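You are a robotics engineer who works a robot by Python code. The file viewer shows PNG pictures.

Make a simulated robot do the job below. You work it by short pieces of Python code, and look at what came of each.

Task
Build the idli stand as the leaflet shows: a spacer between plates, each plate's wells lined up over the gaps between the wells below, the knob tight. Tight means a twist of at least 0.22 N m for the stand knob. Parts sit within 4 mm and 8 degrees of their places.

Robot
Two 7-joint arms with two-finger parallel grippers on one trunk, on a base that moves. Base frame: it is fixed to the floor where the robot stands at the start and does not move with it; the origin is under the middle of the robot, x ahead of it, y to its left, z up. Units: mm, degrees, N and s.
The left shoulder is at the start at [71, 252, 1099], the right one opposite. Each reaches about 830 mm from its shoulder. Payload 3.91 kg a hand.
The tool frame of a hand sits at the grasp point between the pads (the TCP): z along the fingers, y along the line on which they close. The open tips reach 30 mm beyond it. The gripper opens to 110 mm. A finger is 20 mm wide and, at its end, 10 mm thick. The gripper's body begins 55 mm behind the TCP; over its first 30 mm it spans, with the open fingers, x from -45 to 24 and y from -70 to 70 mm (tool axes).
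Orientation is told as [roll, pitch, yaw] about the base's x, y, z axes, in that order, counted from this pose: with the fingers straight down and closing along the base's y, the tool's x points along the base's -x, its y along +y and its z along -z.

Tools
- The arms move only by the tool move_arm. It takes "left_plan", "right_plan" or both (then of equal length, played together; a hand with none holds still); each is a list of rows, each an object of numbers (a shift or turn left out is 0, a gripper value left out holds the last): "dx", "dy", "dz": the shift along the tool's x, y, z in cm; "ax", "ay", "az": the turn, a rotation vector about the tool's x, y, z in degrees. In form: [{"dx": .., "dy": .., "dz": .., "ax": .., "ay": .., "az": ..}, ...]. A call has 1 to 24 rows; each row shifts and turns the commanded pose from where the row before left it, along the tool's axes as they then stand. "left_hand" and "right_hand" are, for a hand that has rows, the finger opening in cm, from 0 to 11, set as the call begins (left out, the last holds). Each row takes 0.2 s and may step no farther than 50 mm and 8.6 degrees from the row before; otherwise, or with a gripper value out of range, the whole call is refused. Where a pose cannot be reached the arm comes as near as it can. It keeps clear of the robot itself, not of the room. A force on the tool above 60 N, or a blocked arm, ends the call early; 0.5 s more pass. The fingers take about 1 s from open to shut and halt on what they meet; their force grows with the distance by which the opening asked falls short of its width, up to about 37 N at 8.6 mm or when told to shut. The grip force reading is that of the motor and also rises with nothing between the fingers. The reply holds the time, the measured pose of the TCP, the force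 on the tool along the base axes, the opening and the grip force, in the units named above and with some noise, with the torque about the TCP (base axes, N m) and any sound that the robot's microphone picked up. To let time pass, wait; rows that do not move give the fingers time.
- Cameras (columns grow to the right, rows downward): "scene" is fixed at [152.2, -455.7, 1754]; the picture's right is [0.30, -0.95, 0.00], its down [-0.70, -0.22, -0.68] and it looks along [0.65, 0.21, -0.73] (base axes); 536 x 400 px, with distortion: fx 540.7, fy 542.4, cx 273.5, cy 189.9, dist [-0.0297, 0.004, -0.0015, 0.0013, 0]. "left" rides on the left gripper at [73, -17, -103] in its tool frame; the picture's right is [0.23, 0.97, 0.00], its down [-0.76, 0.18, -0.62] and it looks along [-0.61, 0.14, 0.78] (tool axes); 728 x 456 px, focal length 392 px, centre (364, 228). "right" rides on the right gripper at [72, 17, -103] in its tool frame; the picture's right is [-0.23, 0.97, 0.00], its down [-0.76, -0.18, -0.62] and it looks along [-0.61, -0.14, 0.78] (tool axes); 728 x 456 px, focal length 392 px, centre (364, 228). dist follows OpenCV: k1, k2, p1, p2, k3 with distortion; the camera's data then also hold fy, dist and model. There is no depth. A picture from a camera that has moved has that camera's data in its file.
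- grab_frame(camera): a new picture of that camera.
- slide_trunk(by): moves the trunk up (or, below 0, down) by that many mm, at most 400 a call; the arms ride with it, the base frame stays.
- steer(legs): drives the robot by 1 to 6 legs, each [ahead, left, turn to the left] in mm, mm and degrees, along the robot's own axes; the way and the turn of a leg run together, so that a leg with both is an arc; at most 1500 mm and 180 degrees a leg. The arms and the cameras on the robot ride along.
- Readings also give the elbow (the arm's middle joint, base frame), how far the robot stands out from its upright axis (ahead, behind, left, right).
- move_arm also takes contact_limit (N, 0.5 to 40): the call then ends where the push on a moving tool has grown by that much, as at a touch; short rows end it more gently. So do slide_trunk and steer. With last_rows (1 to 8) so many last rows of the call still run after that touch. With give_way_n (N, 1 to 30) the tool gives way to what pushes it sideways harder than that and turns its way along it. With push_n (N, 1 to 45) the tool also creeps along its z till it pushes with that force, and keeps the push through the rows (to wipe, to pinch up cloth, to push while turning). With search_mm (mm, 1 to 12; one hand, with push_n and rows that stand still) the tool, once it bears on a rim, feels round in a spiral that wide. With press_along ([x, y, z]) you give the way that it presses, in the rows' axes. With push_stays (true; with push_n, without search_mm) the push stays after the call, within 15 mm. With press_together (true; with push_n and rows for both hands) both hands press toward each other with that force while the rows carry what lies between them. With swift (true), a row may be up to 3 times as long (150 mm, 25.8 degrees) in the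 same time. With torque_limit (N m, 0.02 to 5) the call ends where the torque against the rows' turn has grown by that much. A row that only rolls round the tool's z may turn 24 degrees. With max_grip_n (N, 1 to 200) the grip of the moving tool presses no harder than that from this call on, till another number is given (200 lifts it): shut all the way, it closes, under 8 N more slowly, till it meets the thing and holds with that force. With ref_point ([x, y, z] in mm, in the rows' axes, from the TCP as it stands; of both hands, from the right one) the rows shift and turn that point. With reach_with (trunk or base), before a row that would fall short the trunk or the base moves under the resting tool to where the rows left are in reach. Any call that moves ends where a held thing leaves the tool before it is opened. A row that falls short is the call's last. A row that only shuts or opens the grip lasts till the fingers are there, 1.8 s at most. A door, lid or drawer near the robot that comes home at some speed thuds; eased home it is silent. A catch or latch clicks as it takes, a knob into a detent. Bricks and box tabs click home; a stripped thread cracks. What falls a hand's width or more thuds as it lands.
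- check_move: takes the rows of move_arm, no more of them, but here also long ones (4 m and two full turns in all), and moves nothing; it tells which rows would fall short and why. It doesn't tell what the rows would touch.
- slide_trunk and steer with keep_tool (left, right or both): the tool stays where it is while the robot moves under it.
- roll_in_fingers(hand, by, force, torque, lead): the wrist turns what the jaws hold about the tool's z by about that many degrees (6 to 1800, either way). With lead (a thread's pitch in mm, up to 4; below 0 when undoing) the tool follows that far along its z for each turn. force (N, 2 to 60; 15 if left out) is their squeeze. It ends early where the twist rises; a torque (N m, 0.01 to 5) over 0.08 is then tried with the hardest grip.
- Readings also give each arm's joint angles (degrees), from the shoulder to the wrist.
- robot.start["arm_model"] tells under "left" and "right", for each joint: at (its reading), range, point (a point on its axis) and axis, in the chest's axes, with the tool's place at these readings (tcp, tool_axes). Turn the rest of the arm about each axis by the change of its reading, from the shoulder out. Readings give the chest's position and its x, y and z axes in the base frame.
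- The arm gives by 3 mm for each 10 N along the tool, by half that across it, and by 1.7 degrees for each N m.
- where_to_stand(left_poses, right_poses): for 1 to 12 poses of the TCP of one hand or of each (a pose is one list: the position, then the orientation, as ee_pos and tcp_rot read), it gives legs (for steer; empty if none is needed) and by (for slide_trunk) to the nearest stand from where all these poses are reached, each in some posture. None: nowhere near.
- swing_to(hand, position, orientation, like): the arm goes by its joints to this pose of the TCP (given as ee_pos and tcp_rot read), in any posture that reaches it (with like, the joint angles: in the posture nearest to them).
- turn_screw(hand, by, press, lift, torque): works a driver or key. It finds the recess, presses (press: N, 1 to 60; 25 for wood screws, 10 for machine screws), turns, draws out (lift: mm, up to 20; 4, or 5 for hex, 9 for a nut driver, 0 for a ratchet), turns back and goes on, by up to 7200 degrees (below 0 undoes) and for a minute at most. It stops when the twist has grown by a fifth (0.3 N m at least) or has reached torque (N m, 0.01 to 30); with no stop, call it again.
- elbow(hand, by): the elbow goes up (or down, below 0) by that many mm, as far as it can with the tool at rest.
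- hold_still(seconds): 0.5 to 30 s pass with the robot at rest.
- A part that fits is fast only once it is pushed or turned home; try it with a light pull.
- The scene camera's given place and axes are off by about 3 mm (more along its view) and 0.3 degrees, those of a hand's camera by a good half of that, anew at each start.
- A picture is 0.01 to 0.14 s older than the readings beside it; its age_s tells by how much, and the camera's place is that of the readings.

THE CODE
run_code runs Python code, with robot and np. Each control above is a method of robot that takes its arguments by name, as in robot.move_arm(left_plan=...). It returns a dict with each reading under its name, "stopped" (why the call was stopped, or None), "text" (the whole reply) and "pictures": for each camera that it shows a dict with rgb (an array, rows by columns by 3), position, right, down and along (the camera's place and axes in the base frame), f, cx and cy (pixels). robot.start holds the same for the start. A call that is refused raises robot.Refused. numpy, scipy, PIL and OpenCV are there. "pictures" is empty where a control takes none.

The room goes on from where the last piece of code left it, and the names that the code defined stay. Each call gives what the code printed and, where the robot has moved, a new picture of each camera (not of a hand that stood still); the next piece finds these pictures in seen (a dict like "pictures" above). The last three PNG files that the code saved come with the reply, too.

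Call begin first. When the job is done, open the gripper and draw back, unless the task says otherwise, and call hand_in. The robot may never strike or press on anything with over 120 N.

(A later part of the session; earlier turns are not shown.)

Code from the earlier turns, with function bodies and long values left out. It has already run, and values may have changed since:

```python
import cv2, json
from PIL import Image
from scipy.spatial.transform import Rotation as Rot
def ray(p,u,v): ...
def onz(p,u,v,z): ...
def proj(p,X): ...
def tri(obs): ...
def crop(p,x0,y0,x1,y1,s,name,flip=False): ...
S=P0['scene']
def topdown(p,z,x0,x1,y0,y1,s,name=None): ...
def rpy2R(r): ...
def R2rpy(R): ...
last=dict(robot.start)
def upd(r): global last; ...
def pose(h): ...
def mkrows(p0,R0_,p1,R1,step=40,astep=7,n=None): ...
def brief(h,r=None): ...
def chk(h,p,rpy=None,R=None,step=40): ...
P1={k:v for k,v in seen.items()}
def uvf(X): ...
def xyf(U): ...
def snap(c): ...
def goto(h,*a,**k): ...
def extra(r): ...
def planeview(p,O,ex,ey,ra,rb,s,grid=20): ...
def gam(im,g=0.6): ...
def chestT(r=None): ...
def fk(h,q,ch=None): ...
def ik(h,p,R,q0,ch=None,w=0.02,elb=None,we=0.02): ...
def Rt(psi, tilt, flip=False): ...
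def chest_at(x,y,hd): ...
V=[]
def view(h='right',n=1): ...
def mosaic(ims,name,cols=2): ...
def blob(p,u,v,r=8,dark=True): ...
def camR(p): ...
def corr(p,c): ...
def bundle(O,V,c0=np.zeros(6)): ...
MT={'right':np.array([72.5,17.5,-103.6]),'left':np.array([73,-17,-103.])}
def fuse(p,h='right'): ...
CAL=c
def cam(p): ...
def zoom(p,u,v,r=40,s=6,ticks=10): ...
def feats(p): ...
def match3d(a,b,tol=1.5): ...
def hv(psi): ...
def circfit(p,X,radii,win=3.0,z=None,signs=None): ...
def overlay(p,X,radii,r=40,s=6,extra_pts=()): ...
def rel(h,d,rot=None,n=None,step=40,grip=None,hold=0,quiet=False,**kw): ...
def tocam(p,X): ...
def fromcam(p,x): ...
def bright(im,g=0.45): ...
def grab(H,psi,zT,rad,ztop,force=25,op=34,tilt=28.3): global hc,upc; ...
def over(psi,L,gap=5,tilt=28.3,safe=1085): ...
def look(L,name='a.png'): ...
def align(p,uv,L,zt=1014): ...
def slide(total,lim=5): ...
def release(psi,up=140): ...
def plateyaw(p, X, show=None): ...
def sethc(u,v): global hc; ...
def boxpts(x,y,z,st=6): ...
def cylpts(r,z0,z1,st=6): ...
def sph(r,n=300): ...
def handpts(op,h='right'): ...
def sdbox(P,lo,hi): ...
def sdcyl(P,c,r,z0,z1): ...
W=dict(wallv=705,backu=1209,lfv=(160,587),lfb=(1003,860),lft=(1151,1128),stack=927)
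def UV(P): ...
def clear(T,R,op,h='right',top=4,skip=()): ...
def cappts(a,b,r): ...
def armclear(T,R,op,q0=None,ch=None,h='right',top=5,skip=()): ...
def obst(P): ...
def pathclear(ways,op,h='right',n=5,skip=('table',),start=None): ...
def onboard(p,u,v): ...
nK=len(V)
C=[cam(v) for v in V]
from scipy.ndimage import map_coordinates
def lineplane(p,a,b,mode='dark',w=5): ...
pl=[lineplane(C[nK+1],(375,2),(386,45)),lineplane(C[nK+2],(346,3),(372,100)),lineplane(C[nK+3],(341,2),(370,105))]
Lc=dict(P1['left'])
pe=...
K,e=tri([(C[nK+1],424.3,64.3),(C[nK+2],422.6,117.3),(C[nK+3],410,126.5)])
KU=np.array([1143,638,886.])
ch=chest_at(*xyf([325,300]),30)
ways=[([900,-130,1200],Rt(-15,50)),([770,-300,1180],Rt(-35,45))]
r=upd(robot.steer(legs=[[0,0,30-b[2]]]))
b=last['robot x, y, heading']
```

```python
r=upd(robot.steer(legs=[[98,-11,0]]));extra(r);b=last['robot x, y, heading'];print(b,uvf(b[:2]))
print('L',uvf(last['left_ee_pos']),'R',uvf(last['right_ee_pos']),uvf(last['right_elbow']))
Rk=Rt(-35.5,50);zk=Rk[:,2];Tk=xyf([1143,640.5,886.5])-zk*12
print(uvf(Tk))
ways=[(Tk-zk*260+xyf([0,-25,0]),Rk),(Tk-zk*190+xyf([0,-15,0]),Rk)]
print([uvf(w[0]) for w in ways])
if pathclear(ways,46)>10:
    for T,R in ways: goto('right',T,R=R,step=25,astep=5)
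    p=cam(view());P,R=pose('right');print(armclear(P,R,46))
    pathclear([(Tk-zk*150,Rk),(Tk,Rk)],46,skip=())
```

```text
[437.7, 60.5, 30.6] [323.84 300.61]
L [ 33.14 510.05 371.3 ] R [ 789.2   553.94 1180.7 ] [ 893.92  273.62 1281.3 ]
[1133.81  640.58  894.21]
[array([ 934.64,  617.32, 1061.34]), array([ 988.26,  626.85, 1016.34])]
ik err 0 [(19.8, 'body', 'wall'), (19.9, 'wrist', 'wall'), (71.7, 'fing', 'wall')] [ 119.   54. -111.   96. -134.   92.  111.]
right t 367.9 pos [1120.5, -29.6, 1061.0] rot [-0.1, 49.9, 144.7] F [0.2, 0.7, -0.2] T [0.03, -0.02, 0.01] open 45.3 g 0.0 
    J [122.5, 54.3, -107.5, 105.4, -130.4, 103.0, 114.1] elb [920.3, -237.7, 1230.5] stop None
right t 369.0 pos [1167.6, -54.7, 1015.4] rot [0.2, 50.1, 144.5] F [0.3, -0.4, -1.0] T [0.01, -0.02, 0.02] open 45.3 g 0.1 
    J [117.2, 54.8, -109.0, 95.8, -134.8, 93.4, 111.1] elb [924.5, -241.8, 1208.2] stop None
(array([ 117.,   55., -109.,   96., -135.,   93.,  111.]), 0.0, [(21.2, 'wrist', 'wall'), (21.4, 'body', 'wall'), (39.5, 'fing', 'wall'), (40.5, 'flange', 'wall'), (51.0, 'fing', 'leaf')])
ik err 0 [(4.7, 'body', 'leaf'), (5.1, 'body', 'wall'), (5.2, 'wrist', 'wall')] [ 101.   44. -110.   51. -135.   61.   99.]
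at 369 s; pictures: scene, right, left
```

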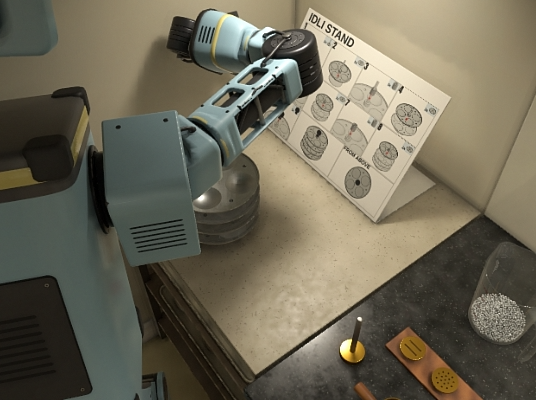

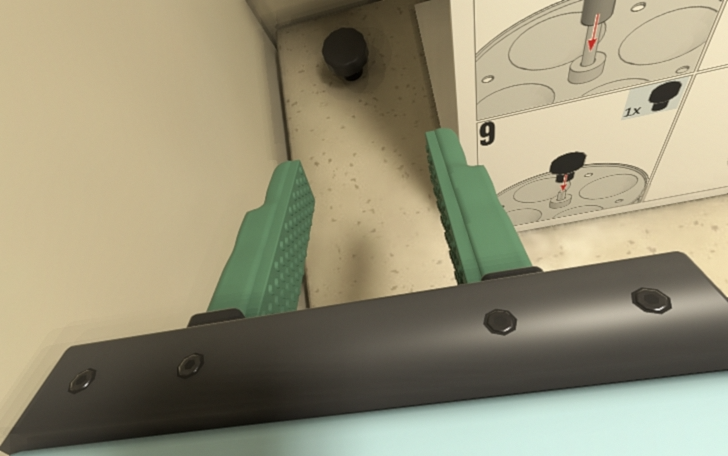

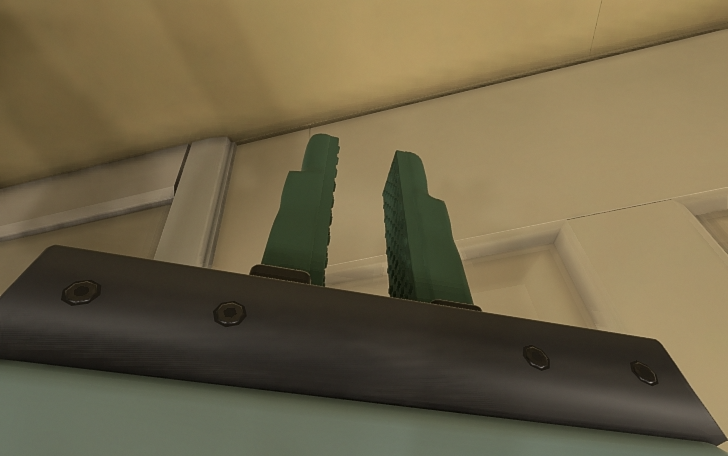

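```python
def measure_corr(p):
    a=proj(p,[xyf([997+(z-861)*148/267,581,z]) for z in np.arange(865,1100,5)]);ok=(a[:,1]>3)&(a[:,1]<115)
    if ok.sum()>3:
        o,n,D=lineplane(p,a[ok][0],a[ok][-1],'edge',7)
        b=np.array(W['lfb'],float);t=np.array(W['lft'],float);e=(t-b);nn=np.array([e[1],-e[0]])
        print('edge',[(o+d*(-((o[[0,2]]-b)@nn)/(d[[0,2]]@nn))).round(1) for d in (D[0],D[12],D[-1])])
    Kt=circfit(p,xyf([1143,638,894]),[16],win=5);print('knob',uvf(Kt));return Kt
measure_corr(p)
r=goto('right',Tk-zk*140+xyf([0,-2,0]),R=Rk,step=10,contact_limit=4)
p=cam(view());measure_corr(p);print(uvf(pose('right')[0]))
r=goto('right',Tk-zk*75,R=Rk,step=10,contact_limit=4)
p=cam(view());Kt=measure_corr(p);print(uvf(pose('right')[0]));print(armclear(*pose('right'),46))
Image.fromarray(gam(overlay(p,Kt,[16],r=50))).save('a.png')
```

```text
edge [array([1046.2,  579.6,  949.8]), array([1060. ,  579.7,  974.7]), array([1071.1,  579.6,  994.8])]
knob [1142.88  637.3   894.  ]
right t 372.0 pos [1208.4, -63.8, 984.4] rot [0.2, 50.1, 144.4] F [-0.7, -0.3, -0.5] T [0.0, -0.01, 0.04] open 45.3 g 0.1 
    J [114.1, 51.8, -111.0, 84.6, -135.4, 84.8, 108.7] elb [926.7, -223.5, 1196.4] stop None
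edge [array([1057. ,  578.8,  969.3]), array([1066.2,  578.8,  985.9]), array([1073.7,  579. ,  999.4])]
knob [1142.43  637.24  894.  ]
[1026.46  640.85  984.4 ]
right t 375.6 pos [1248.2, -91.7, 942.4] rot [0.1, 50.0, 144.7] F [0.2, -0.1, 1.0] T [-0.04, -0.01, 0.03] open 45.3 g 0.1 
    J [108.5, 50.0, -111.0, 72.2, -136.7, 74.4, 105.4] elb [932.9, -218.6, 1171.4] stop None
knob [1142.86  636.8   894.  ]
[1075.06  640.82  942.4 ]
(array([ 108.,   50., -111.,   72., -137.,   75.,  106.]), 0.0, [(6.0, 'body', 'wall'), (6.1, 'wrist', 'wall'), (18.5, 'body', 'leaf'), (22.0, 'fing', 'leaf'), (23.8, 'fing', 'wall')])
at 376 s; pictures: scene, right, a.png
```

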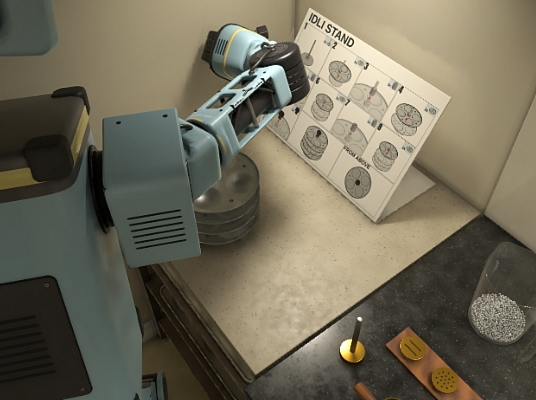

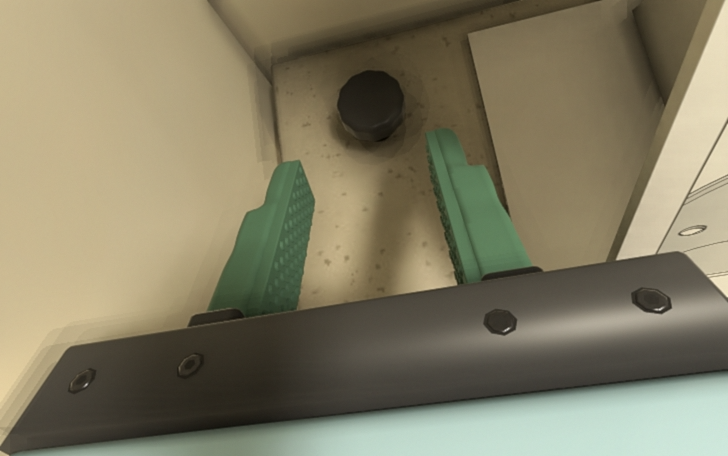

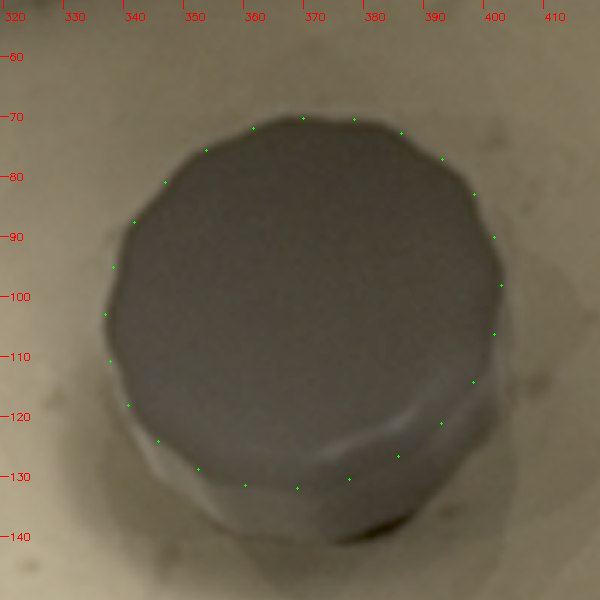

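```python
W['lfv']=(158,579.7)
Tk=xyf([1142.7,639.3,887])-zk*12
r=goto('right',Tk-zk*35,R=Rk,step=5,contact_limit=4,grip=48)
p=cam(view());Kt=measure_corr(p);print(uvf(pose('right')[0]));print(armclear(*pose('right'),48))
```

```text
right t 378.3 pos [1274.1, -109.3, 916.4] rot [-0.3, 49.5, 144.4] F [0.3, -0.5, 0.4] T [-0.03, 0.02, 0.02] open 47.7 g 0.0 
    J [104.5, 47.6, -110.3, 61.9, -135.8, 67.0, 102.3] elb [933.0, -204.3, 1157.6] stop None
knob [1142.13  637.15  894.  ]
[1106.37  641.26  916.4 ]
(array([ 105.,   48., -110.,   62., -136.,   67.,  103.]), 0.0, [(5.8, 'body', 'wall'), (6.1, 'body', 'leaf'), (6.2, 'wrist', 'wall'), (22.5, 'fing', 'wall'), (25.0, 'cam', 'leaf')])
at 379 s; pictures: scene, right
```

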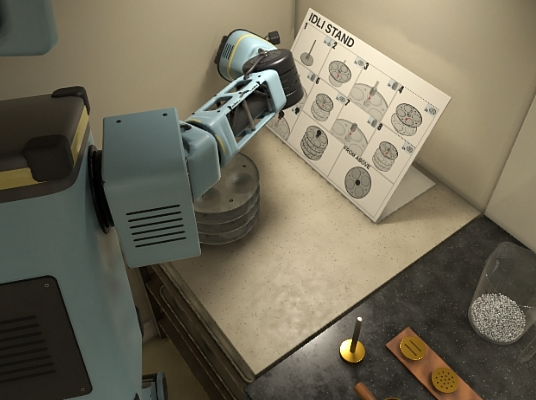

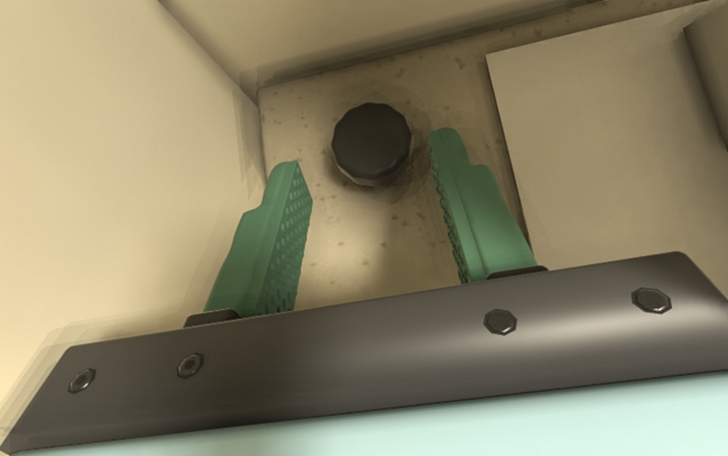

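```python
r=rel('right',zk*35+xyf([0,-1.5,0]),n=7,contact_limit=4)
p=cam(view());Kt=measure_corr(p);print(uvf(pose('right')[0]));print(armclear(*pose('right'),48))
Image.fromarray(gam(p['rgb'])).save('b.png')
if not r['stopped']:
    r=rel('right',[0,0,0],grip=38,hold=2,quiet=True)
    r=rel('right',[0,0,0],grip=0,hold=6,max_grip_n=22)
    p=cam(view());Kt=circfit(p,xyf([1142.5,639,894]),[16],win=5);print(uvf(Kt))
    Image.fromarray(gam(overlay(p,Kt,[16],r=70,s=5))).save('a.png')
```

```text
right t 380.6 pos [1295.6, -127.2, 893.5] rot [-0.3, 49.5, 144.4] F [0.0, 0.2, -0.2] T [-0.02, -0.01, 0.04] open 47.7 g 0.1 
    J [100.7, 44.6, -109.6, 51.5, -134.5, 60.5, 99.0] elb [934.2, -185.3, 1141.5] stop None
knob [1143.95  636.47  894.  ]
[1134.25  638.93  893.5 ]
(array([ 101.,   44., -110.,   51., -134.,   61.,   99.]), 0.0, [(4.0, 'body', 'leaf'), (5.6, 'fing', 'table'), (8.1, 'body', 'wall'), (8.6, 'wrist', 'wall'), (21.9, 'cam', 'leaf')])
right t 384.1 pos [1295.6, -127.2, 893.7] rot [-0.2, 49.7, 144.4] F [-0.2, 0.3, -0.9] T [0.0, -0.01, 0.02] open 32.3 g 19.7 
    J [100.7, 44.6, -109.6, 51.6, -134.5, 60.5, 99.1] elb [934.2, -185.3, 1141.5] stop None
[1143.99  636.87  894.  ]
at 385 s; pictures: scene, right, b.png, a.png
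```

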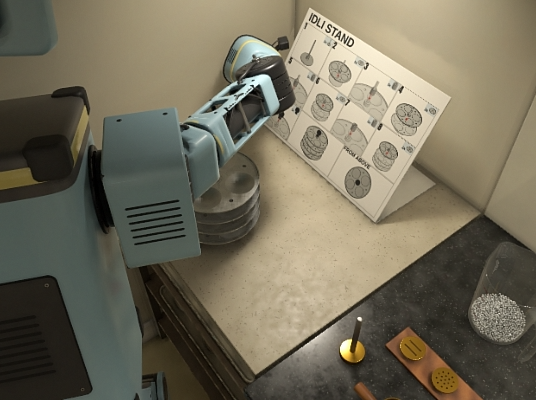

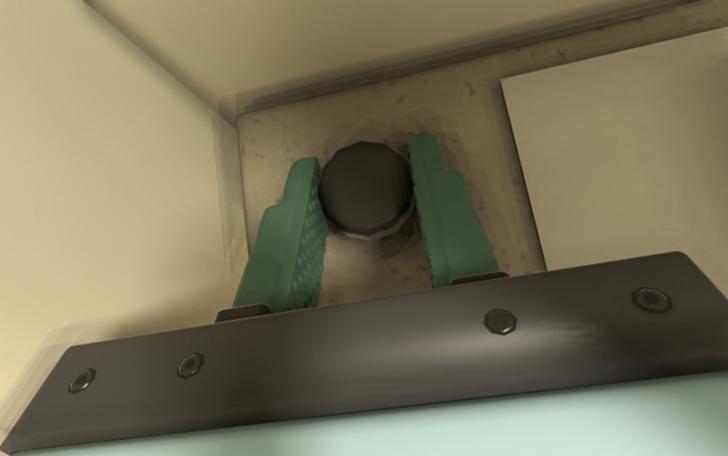

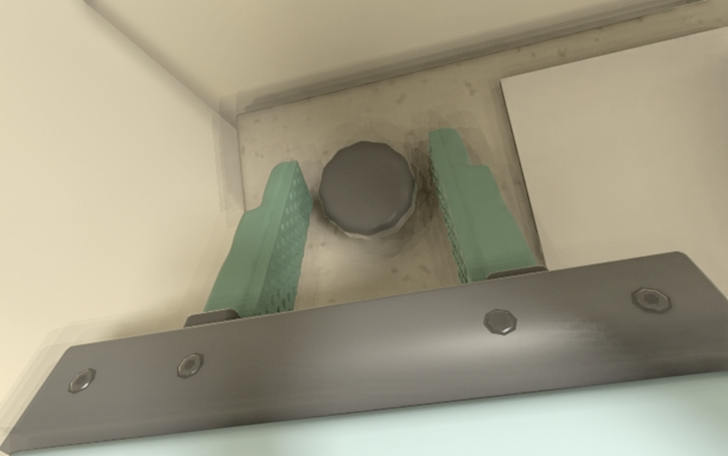

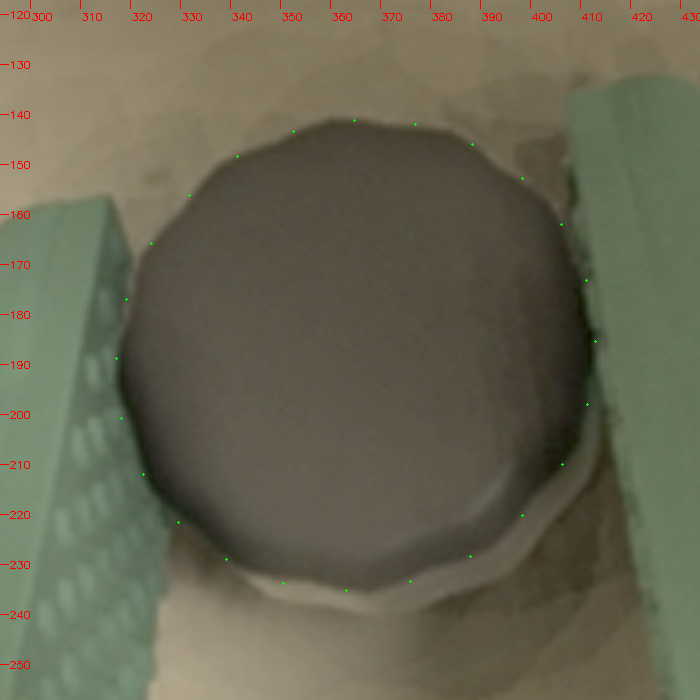

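```python
kc=tocam(p,Kt);kup=camR(p).T@np.array([0,0,1.]);Rgrip=pose('right')[1];zgrip=pose('right')[0][2]
r=rel('right',-zk*12+xyf([0,1,3]),n=3,contact_limit=4);print(uvf(pose('right')[0]))
if not r['stopped']:
    r=rel('right',-zk*70,n=10,contact_limit=4);print(uvf(pose('right')[0]))
if not r['stopped']:
    r=rel('right',-zk*100+xyf([0,-12,0]),n=10,contact_limit=5);print(uvf(pose('right')[0]))
p=cam(view());Image.fromarray(gam(overlay(p,fromcam(p,kc),[16],r=70,s=5))).save('a.png')
```

```text
right t 385.6 pos [1289.2, -120.8, 904.9] rot [-0.2, 49.7, 144.4] F [1.2, 0.1, -0.6] T [-0.01, -0.03, 0.01] open 32.3 g 19.3 
    J [102.2, 45.9, -109.5, 55.6, -135.2, 63.1, 100.0] elb [935.0, -194.2, 1148.4] stop None
[1125.34  640.5   904.9 ]
right t 388.8 pos [1245.2, -91.0, 949.3] rot [-0.5, 49.6, 144.4] F [-0.3, 0.7, -0.2] T [0.02, -0.01, 0.0] open 32.3 g 19.8 
    J [109.9, 51.0, -111.2, 74.4, -136.2, 75.3, 105.5] elb [928.5, -218.8, 1179.4] stop None
[1072.2   639.67  949.3 ]
right t 393.2 pos [1173.9, -54.9, 1012.8] rot [-0.5, 49.6, 144.4] F [0.4, -0.5, 0.2] T [0.02, 0.02, 0.04] open 32.3 g 19.4 
    J [117.8, 54.4, -109.9, 94.3, -134.2, 91.5, 110.5] elb [923.6, -240.3, 1210.2] stop None
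[ 993.09  628.35 1012.8 ]
at 394 s; pictures: scene, right, a.png
```

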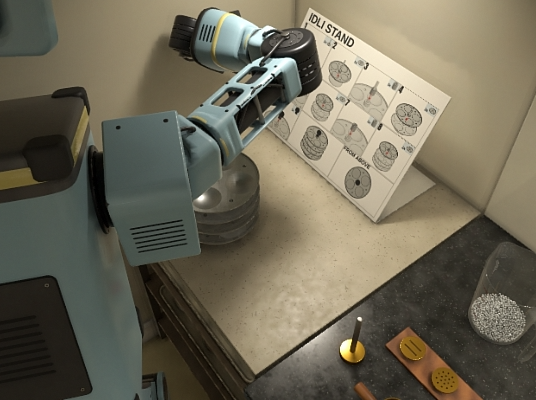

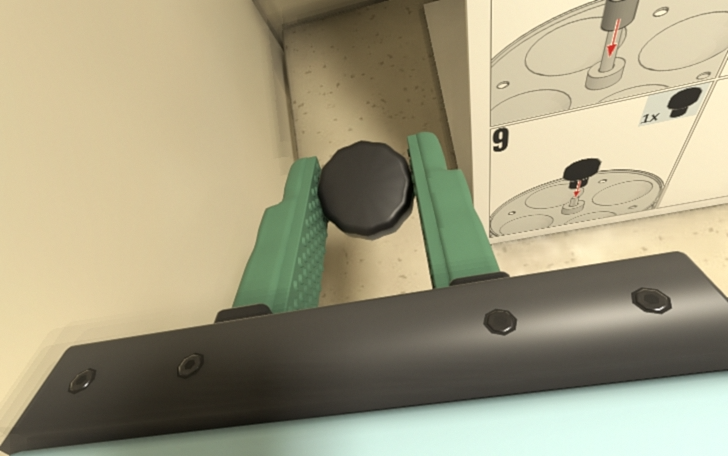

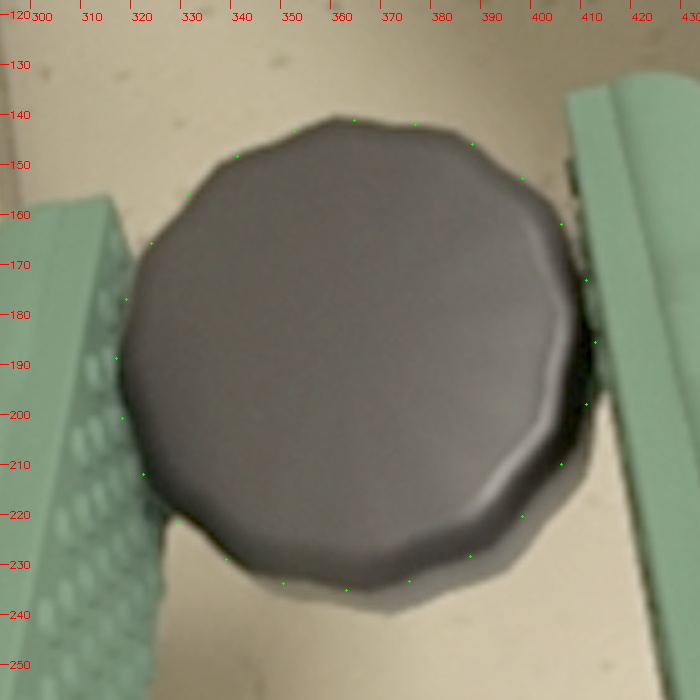

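```python
ways=[(xyf([900,600,1110]),Rt(-30,49.7)),(xyf([820,540,1180]),Rt(-10,49.7))]
if pathclear(ways,33)>15:
    for T,R in ways: goto('right',T,R=R,step=25,astep=5)
    r=upd(robot.steer(legs=[[-98,11,0],[0,0,-30.6]]));extra(r);b=last['robot x, y, heading'];print(b,uvf(b[:2]))
    brief('right');print('L',uvf(last['left_ee_pos']),'R',uvf(last['right_ee_pos']),uvf(last['right_elbow']))
```

```text
ik err 0 [(25.4, 'body', 'wall'), (28.0, 'wrist', 'wall'), (82.3, 'fing', 'wall')] [ 138.   65.  -96.  138. -116.  111.  102.]
right t 395.3 pos [1081.4, -24.2, 1110.0] rot [0.2, 49.9, 149.9] F [-0.5, 0.3, 0.0] T [-0.01, 0.02, -0.03] open 32.3 g 19.7 
    J [128.3, 56.9, -104.8, 115.1, -126.6, 108.2, 111.5] elb [914.4, -253.5, 1247.6] stop None
right t 396.8 pos [984.3, -28.8, 1180.8] rot [0.4, 49.8, 170.1] F [0.0, 0.4, -0.8] T [0.02, 0.0, 0.0] open 32.3 g 19.9 
    J [139.0, 65.6, -96.9, 137.6, -116.5, 110.3, 101.9] elb [880.4, -309.0, 1268.7] stop None
[348.3, 20.8, 0.4] [273.38 216.82]
right t 399.6 pos [772.4, -334.7, 1179.9] rot [0.2, 49.7, 139.5] F [0.5, 0.1, -1.4] T [0.0, 0.0, -0.01] open 32.3 g 19.3 
    J [138.9, 65.6, -96.9, 137.7, -116.6, 110.3, 101.9] elb [542.0, -520.4, 1270.0] stop None
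L [129.99 545.03 372.6 ] R [ 824.69  168.86 1179.9 ] [ 742.47 -115.41 1270.  ]
at 400 s; pictures: scene, right, left
```

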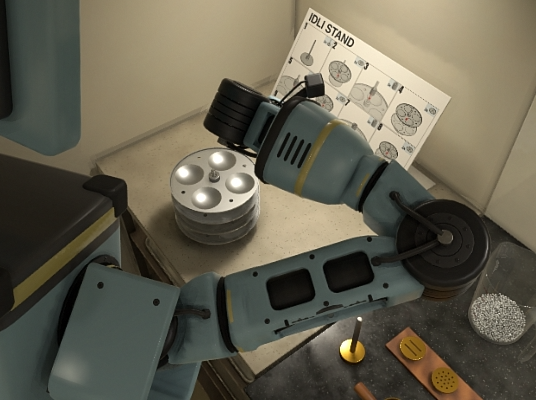

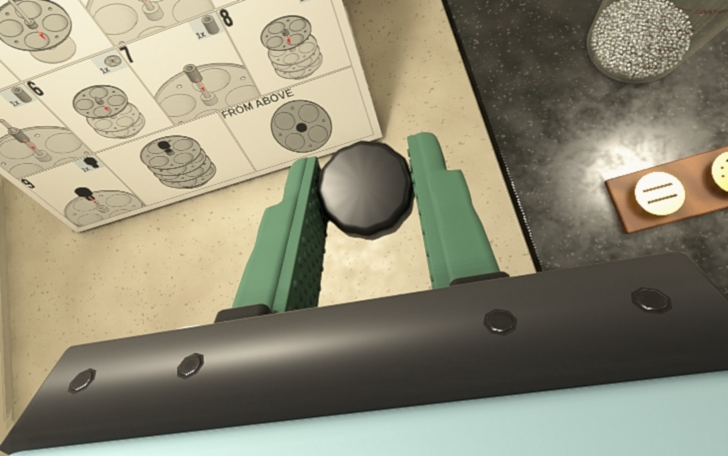

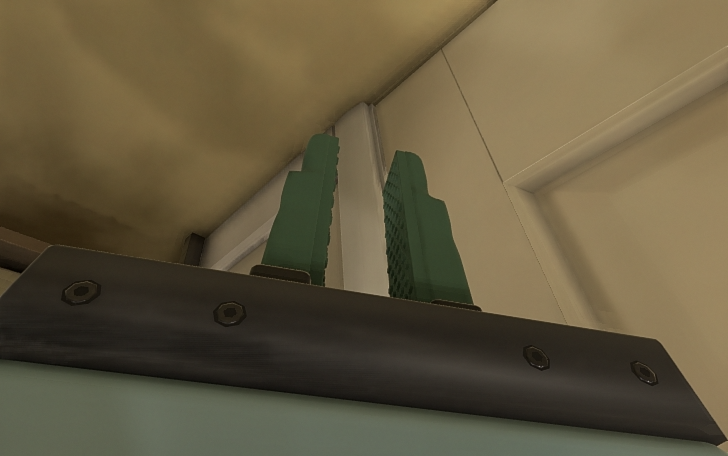

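```python
Rs=Rot.from_euler('z',20,degrees=True).as_matrix()@Rgrip
Ts=np.array([855,-345,zgrip])
ways=[(Ts+[0,0,150],Rs),(Ts+[0,0,10],Rs)]
if pathclear(ways,33)>15:
    for T,R in ways: goto('right',T,R=R,step=25,astep=5)
    p=cam(view());print(camR(p)@kup, fromcam(p,kc))
    r=rel('right',[0,0,-14],n=14,contact_limit=3)
    r=upd(robot.hold_still(seconds=0.5));print(r.get('right_mean force'))
    p=cam(view());print(camR(p)@kup, fromcam(p,kc))
```

```text
ik err 5.3 [(34.3, 'fore', 'plunger'), (63.1, 'body', 'stack'), (98.7, 'box', 'stack'), (158.1, 'fing', 'stack')] [ 103.   67. -113.  121. -162.   63.   98.]
right t 401.9 pos [854.4, -343.7, 1043.2] rot [-0.1, 49.8, 164.2] F [0.6, 0.0, 0.4] T [0.01, 0.02, 0.04] open 32.3 g 19.7 
    J [121.6, 73.0, -108.3, 129.6, -142.6, 71.0, 84.3] elb [519.7, -538.8, 1209.7] stop None
right t 403.7 pos [857.8, -345.8, 905.6] rot [-0.2, 49.2, 164.6] F [-0.6, 0.6, -1.0] T [0.04, -0.03, 0.02] open 32.3 g 19.9 
    J [100.5, 67.9, -110.0, 120.6, -163.8, 62.3, 97.3] elb [545.5, -527.6, 1158.8] stop None
[ 0.01 -0.    1.  ] [ 866.16 -349.65  905.27]
  >> right hand out of reach, approached as far as the arm can: row 7 (row 7: joint 5 at its end (1 is at the shoulder); short by 3.0 mm and 1.0 degrees)
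right t 405.8 pos [856.8, -344.8, 900.5] rot [0.0, 49.0, 164.4] F [0.3, -0.1, -0.6] T [-0.03, 0.01, 0.02] open 32.3 g 19.0 
    J [99.9, 67.3, -110.0, 120.1, -164.0, 62.5, 97.7] elb [546.3, -527.4, 1156.4] stop None
[0.04, -0.03, -0.24]
[ 0.01 -0.    1.  ] [ 865.82 -349.34  899.82]
at 407 s; pictures: scene, right
```

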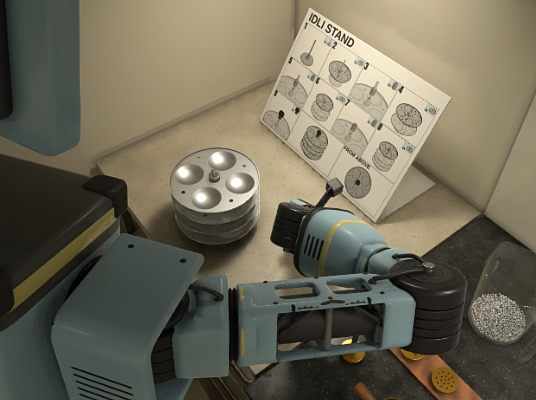

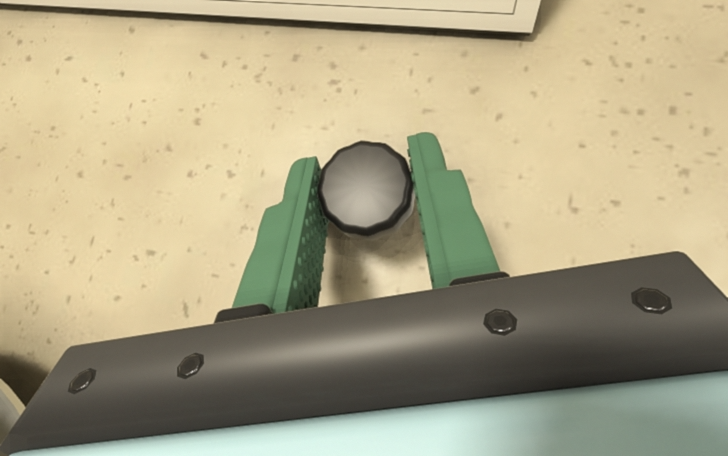

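```python
Rs=Rot.from_euler('z',32,degrees=True).as_matrix()@Rgrip
Ts=np.array([875,-325,zgrip])
if pathclear([(Ts+[0,0,12],Rs),(Ts,Rs)],33)>15:
    goto('right',Ts+[0,0,10],R=Rs,step=15,astep=4)
    p=cam(view());print(camR(p)@kup, fromcam(p,kc))
    r=rel('right',[0,0,-14],n=14,contact_limit=3)
    r=upd(robot.hold_still(seconds=0.5));print(r.get('right_mean force'))
    p=cam(view());print(camR(p)@kup, fromcam(p,kc))
```

```text
ik err 3.7 [(-22.3, 'fore', 'plunger'), (48.6, 'upper', 'plunger'), (57.7, 'body', 'stack')] [  47.   62.  -47.  117. -162.   57.   62.]
at 407 s; pictures: none, as the robot has not moved
```

```python
def jclear(q,h='right'):
    P,R,pts=fk(h,q);out=[]
    for k,Q in dict(fore=cappts(pts[3],pts[5]+(pts[3]-pts[5])*0.25,65),upper=cappts(pts[1],pts[3],62)).items():
        for o,d in obst(Q).items(): out.append((round(float(d.min()),1),k,o))
    return sorted(out)[:3]
print(jclear(last['right_joint angles']))
for dps,T in ((26,[875,-345]),(32,[875,-345]),(26,[890,-340]),(32,[890,-335])):
    Rs=Rot.from_euler('z',dps,degrees=True).as_matrix()@Rgrip;Ts=np.array([*T,zgrip-2])
    q,e,pts=ik('right',Ts,Rs,last['right_joint angles'],w=0.03,elb=np.array(last['right_elbow']),we=0.03);print(dps,T,q.round(),round(e,1),pts[3].round(),jclear(q),clear(Ts,Rs,33,top=3))
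    chk('right',Ts,R=Rs,step=10)
```

```text
[(27.6, 'fore', 'plunger'), (109.0, 'upper', 'plunger'), (133.5, 'fore', 'table')]
26 [875, -345] [  73.   68.  -78.  116. -162.   57.   80.] 4.1 [ 521. -528. 1105.] [(1.2, 'fore', 'plunger'), (75.5, 'upper', 'plunger'), (115.8, 'fore', 'table')] [(4.0, 'fing', 'table'), (33.5, 'box', 'table'), (46.4, 'fing', 'leaf')]
every row is in reach
32 [875, -345] [  72.   70.  -78.  115. -162.   50.   76.] 1.3 [ 512. -533. 1110.] [(-2.5, 'fore', 'plunger'), (86.1, 'upper', 'plunger'), (114.8, 'fore', 'table')] [(4.0, 'fing', 'table'), (33.5, 'box', 'table'), (45.6, 'fing', 'leaf')]
every row is in reach
26 [890, -340] [  84.   66.  -90.  113. -162.   56.   84.] 2.6 [ 543. -522. 1120.] [(10.4, 'fore', 'plunger'), (76.6, 'upper', 'plunger'), (118.5, 'fore', 'table')] [(4.0, 'fing', 'table'), (33.5, 'box', 'table'), (37.9, 'fing', 'leaf')]
every row is in reach
32 [890, -335] [  83.   67.  -89.  113. -162.   50.   80.] 0.9 [ 535. -526. 1121.] [(7.9, 'fore', 'plunger'), (80.9, 'upper', 'plunger'), (117.3, 'fore', 'table')] [(4.0, 'fing', 'table'), (33.5, 'box', 'table'), (39.6, 'fing', 'leaf')]
every row is in reach
at 407 s; pictures: scene
```

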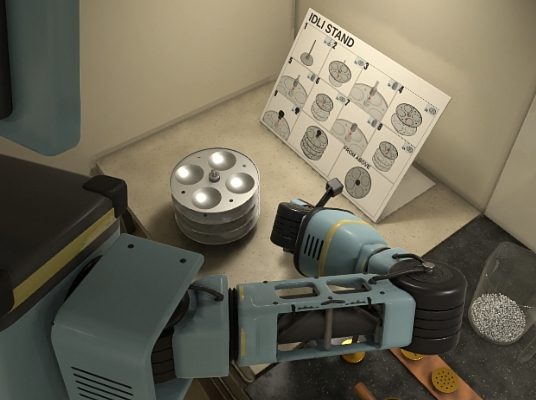

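```python
Rs=Rot.from_euler('z',28,degrees=True).as_matrix()@Rgrip
goto('right',[880,-332,zgrip+10],R=Rs,step=10,astep=3)
print(jclear(last['right_joint angles']))
p=cam(view());print(camR(p)@kup, fromcam(p,kc))
if jclear(last['right_joint angles'])[0][0]>15:
    r=rel('right',[0,0,-14],n=14,contact_limit=3)
    r=upd(robot.hold_still(seconds=0.5));print(r.get('right_mean force'))
    p=cam(view());print(camR(p)@kup, fromcam(p,kc))
```

```text
right t 408.4 pos [879.9, -333.2, 901.9] rot [-0.3, 49.4, 172.4] F [1.2, -0.1, 0.7] T [0.05, -0.02, -0.02] open 32.3 g 19.4 
    J [100.6, 66.2, -109.5, 116.3, -163.2, 53.9, 91.5] elb [551.6, -522.3, 1156.0] stop None
[(30.7, 'fore', 'plunger'), (107.4, 'upper', 'plunger'), (133.3, 'fore', 'jug')]
[ 0. -0.  1.] [ 889.38 -335.74  902.1 ]
  >> stopped in row 11 (right hand): the force on the tool changed by as much as was asked; the commanded pose now lies on the row's line, as far along as the tool got
right t 411.7 pos [880.1, -334.3, 893.7] rot [-0.3, 49.4, 172.4] F [0.4, 0.5, -0.3] T [0.01, -0.01, 0.01] open 32.3 g 19.4 
    J [79.5, 66.9, -85.4, 115.5, -163.3, 55.8, 82.2] elb [533.4, -524.1, 1115.0] stop stopped in row 11 (right hand): the force on the tool changed by as much as was asked; the commanded pose now lies on the row's line, as far along as the tool got
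[0.63, -0.16, 0.07]
[ 0. -0.  1.] [ 889.3  -336.68  893.75]
at 413 s; pictures: scene, right
```

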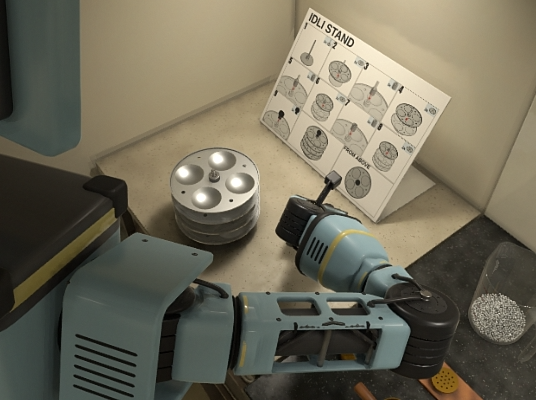

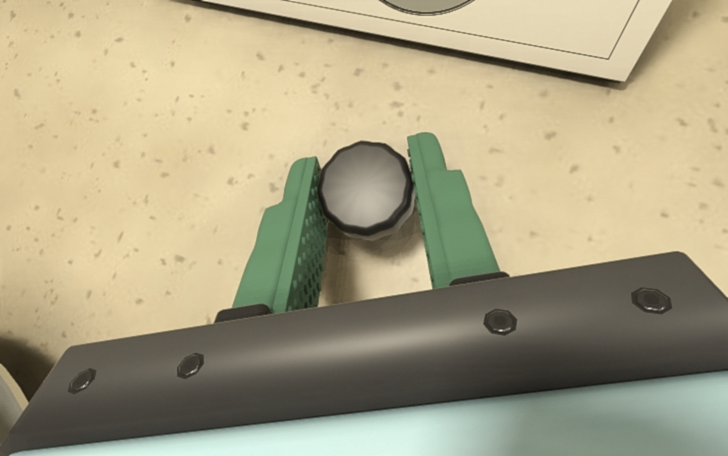

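```python
print(jclear(last['right_joint angles']))
rel('right',[0,0,0],grip=36,hold=3,quiet=True)
rel('right',[0,0,0],grip=55,hold=2,quiet=True)
rel('right',[-8,0,70],n=5)
p=cam(view());Kt=circfit(p,[889.3,-336.7,894],[16],win=4);print(Kt)
ways=[([875,-336,975],Rt(-8,25)),([888,-336.5,965],Rt(0,0))]
if pathclear(ways,55)>15:
    for T,R in ways:
        goto('right',T,R=R,step=25,astep=5);p=cam(view());print(circfit(p,Kt,[16],win=4))
mosaic([zoom(S,352,335,50,5),zoom(snap('scene'),352,335,50,5),gam(overlay(p,Kt,[16],r=50,s=5))],'a.png',3)
```

```text
[(4.4, 'fore', 'plunger'), (74.7, 'upper', 'plunger'), (116.7, 'fore', 'table')]
right t 416.0 pos [873.4, -333.4, 964.1] rot [-0.2, 49.4, 172.3] F [0.1, -0.5, 0.2] T [0.01, 0.02, 0.0] open 54.5 g 0.1 
    J [86.6, 71.1, -82.9, 122.8, -153.3, 61.4, 76.5] elb [517.7, -534.5, 1141.6] stop None
[ 890.1 -335.5  894. ]
ik err 0 [(60.6, 'fore', 'plunger'), (62.6, 'body', 'stack'), (75.4, 'fing', 'leaf'), (76.8, 'cam', 'leaf')] [ 99.  53. -80.  87. -97.  90.  33.]
right t 417.8 pos [873.7, -335.2, 976.2] rot [-0.2, 25.1, 172.0] F [-0.6, 0.2, 0.1] T [0.05, 0.02, -0.01] open 54.5 g 0.0 
    J [96.8, 65.5, -81.2, 111.3, -117.1, 74.0, 56.6] elb [557.9, -523.3, 1159.0] stop None
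[ 891.2 -335.7  894. ]
right t 420.0 pos [887.8, -336.6, 965.3] rot [0.0, 0.2, 179.9] F [0.3, 1.1, -1.3] T [-0.02, 0.0, -0.04] open 54.5 g 0.1 
    J [99.9, 53.5, -81.2, 87.5, -96.4, 89.9, 33.4] elb [614.4, -480.4, 1157.0] stop None
[ 892.6 -335.1  894. ]
at 420 s; pictures: scene, right, a.png
```

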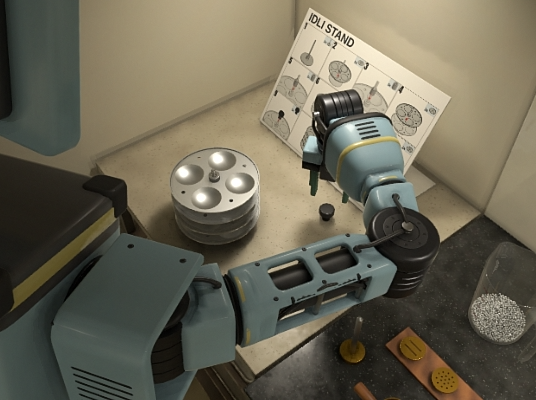

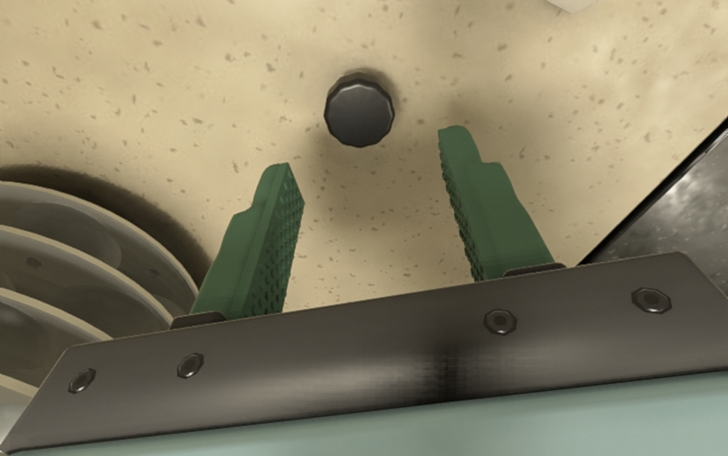

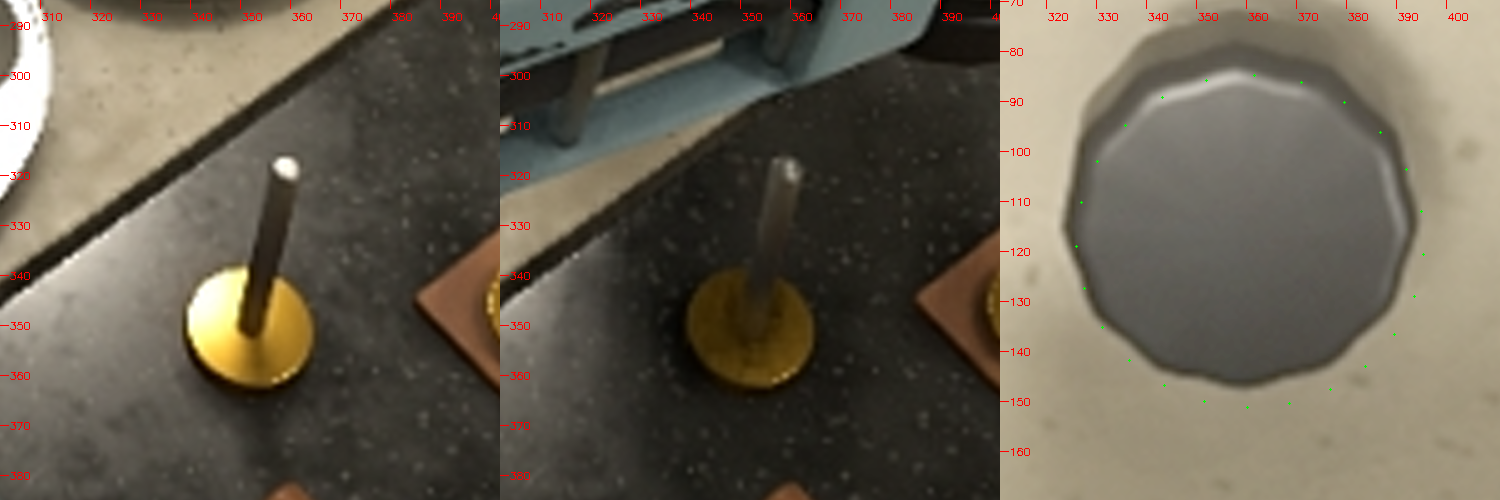

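```python
nN=len(V)
for psi in (0,80,-80,0):
    goto('right',[890,-336,935],R=Rt(psi,0),quiet=True,astep=8);view()
brief('right')
mosaic([gam(overlay(cam(v),np.array([890.5,-335.7,893]),[16],r=55,s=6)) for v in V[nN:]],'a.png',2)
for z in (891,892,893,894,895):
    print(z,[circfit(cam(v),[890.5,-335.7,z],[15.7],win=3)[:2] for v in V[nN:]])
```

```text
right t 431.9 pos [891.1, -334.9, 935.1] rot [-0.1, 0.0, 179.9] F [-0.6, 0.3, -0.6] T [0.01, 0.03, 0.01] open 54.5 g 0.1 
    J [97.3, 52.4, -82.2, 85.7, -97.6, 86.7, 33.1] elb [616.4, -477.8, 1147.6] stop None
891 [array([ 889.8, -334.6]), array([ 891.1, -334.6]), array([ 890.6, -335.1]), array([ 890.6, -334.8])]
892 [array([ 890.3, -334.7]), array([ 891.4, -334. ]), array([ 890.5, -335.7]), array([ 891.1, -335. ])]
893 [array([ 891.1, -335.1]), array([ 891.8, -333.2]), array([ 890.5, -336.3]), array([ 891.8, -335.4])]
894 [array([ 892.3, -335.5]), array([ 892.1, -332.4]), array([ 890.5, -337. ]), array([ 893.1, -335.7])]
895 [array([ 893. , -335.7]), array([ 892.4, -332.3]), array([ 890.5, -337.6]), array([ 893.9, -335.9])]
at 432 s; pictures: scene, right, a.png
```

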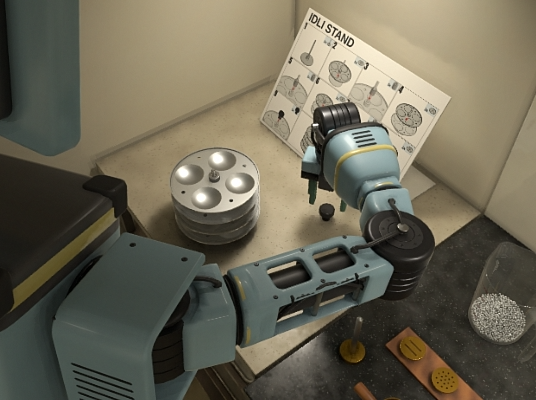

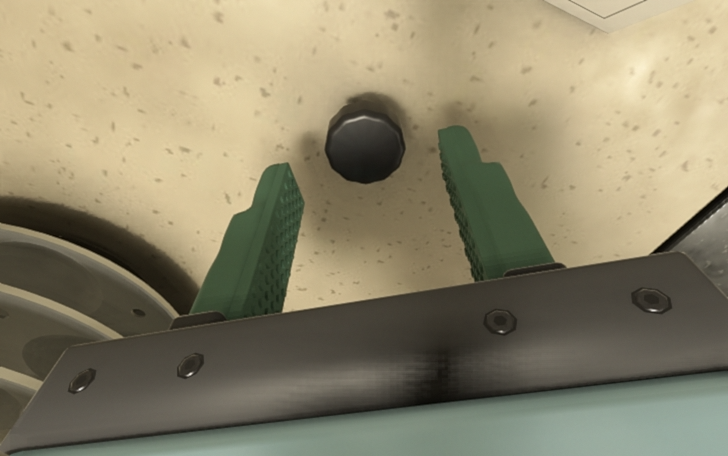

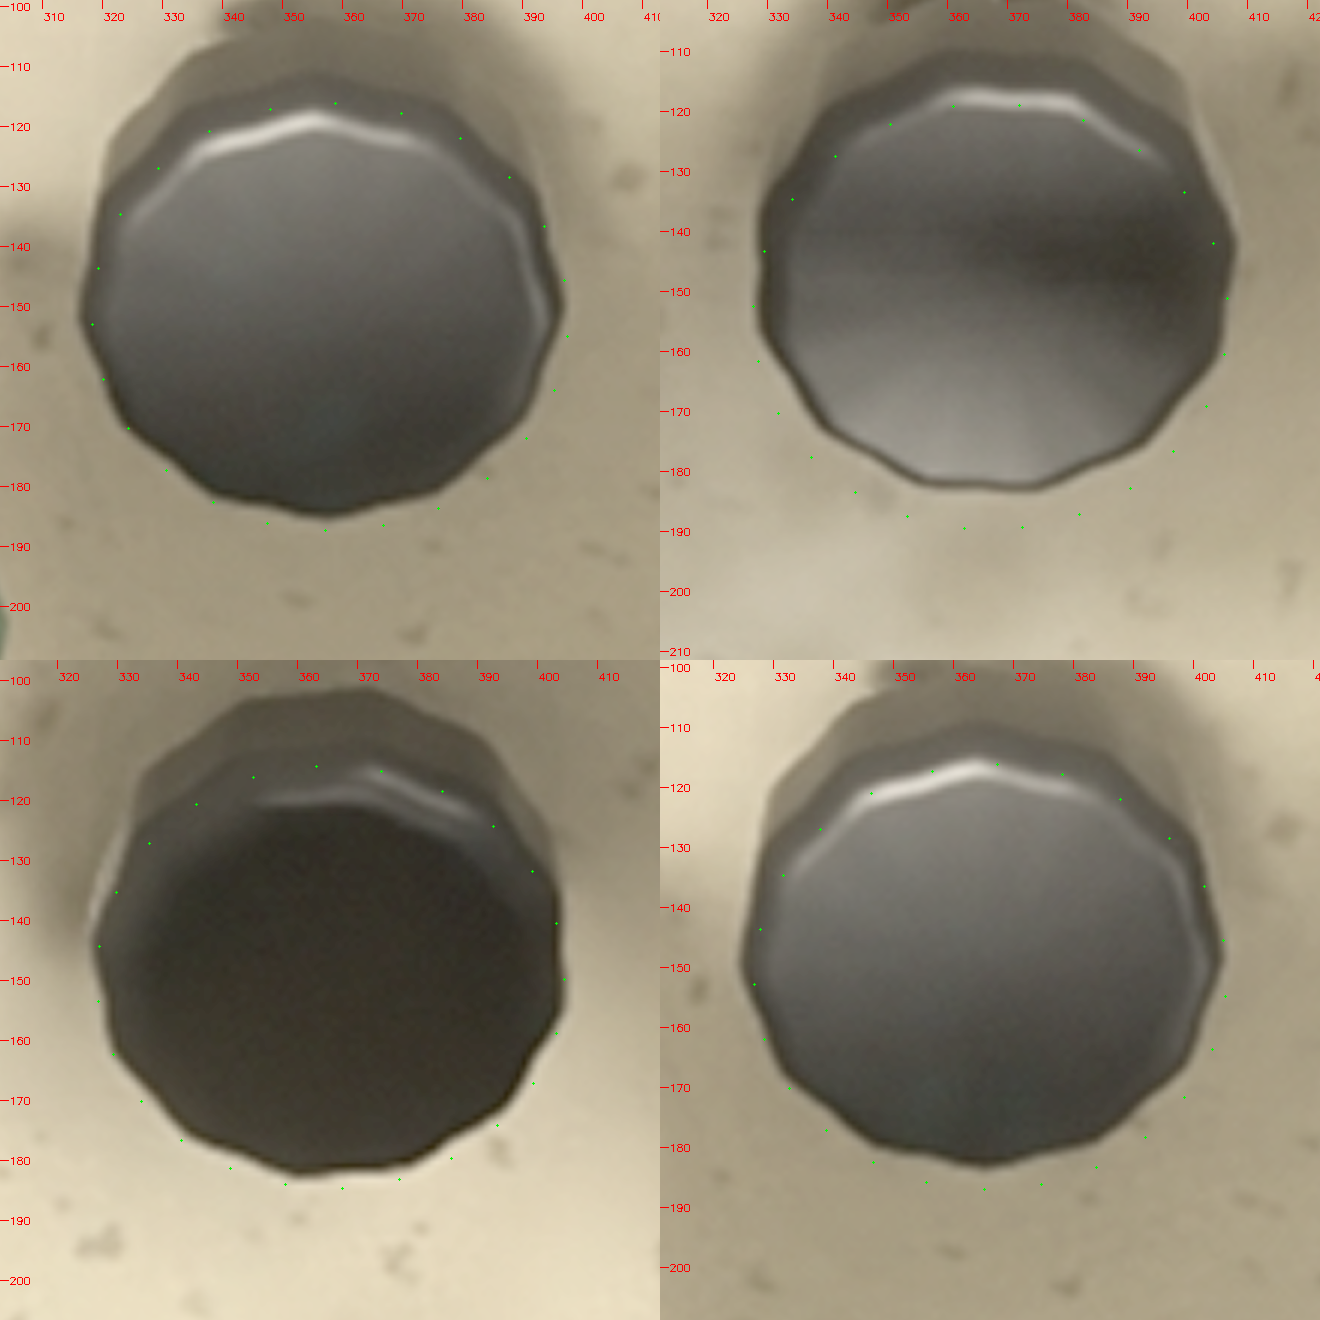

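```python
p=cam(V[-1]);a,b=onz(p,324.5,149,891),onz(p,405,148.5,891);va=np.degrees(np.arctan2(*(a-b)[1::-1]));print(va,np.linalg.norm(a-b),(a+b)/2)
psi=((va-90+15+15)%30)-15;print(psi)
def tcp_est(p): return p['position']-camR(p)@CAL[:3]-p['R']@MT['right']
goto('right',[890.5,-334.8,920],R=Rt(psi,0),grip=44,quiet=True)
p=cam(view());Kc=circfit(p,[890.5,-334.8,891],[15.7],win=2);P=tcp_est(p);print(Kc,P)
d=Kc-P;d[2]=906-P[2]
rel('right',d,n=4,contact_limit=5)
p=cam(view());Kc=circfit(p,[890.5,-334.8,891],[15.7],win=2);P=tcp_est(p);print('knob in tool',p['R'].T@(Kc-P))
Image.fromarray(gam(overlay(p,Kc,[15.7],r=65,s=6))).save('a.png')
```

```text
76.90367763931599 32.96351188763104 [ 891.8  -335.42  891.  ]
1.9036776393159869
[ 890.3 -334.2  891. ] [ 888.64 -333.64  919.65]
right t 435.1 pos [890.4, -334.5, 905.4] rot [0.0, 0.0, -178.2] F [-0.6, -0.1, -0.2] T [0.02, 0.02, -0.01] open 43.3 g 0.0 
    J [96.1, 51.8, -85.0, 84.2, -98.1, 82.8, 30.7] elb [619.7, -475.2, 1137.5] stop None
knob in tool [-0.59 -0.26 14.75]
at 436 s; pictures: scene, right, a.png
```

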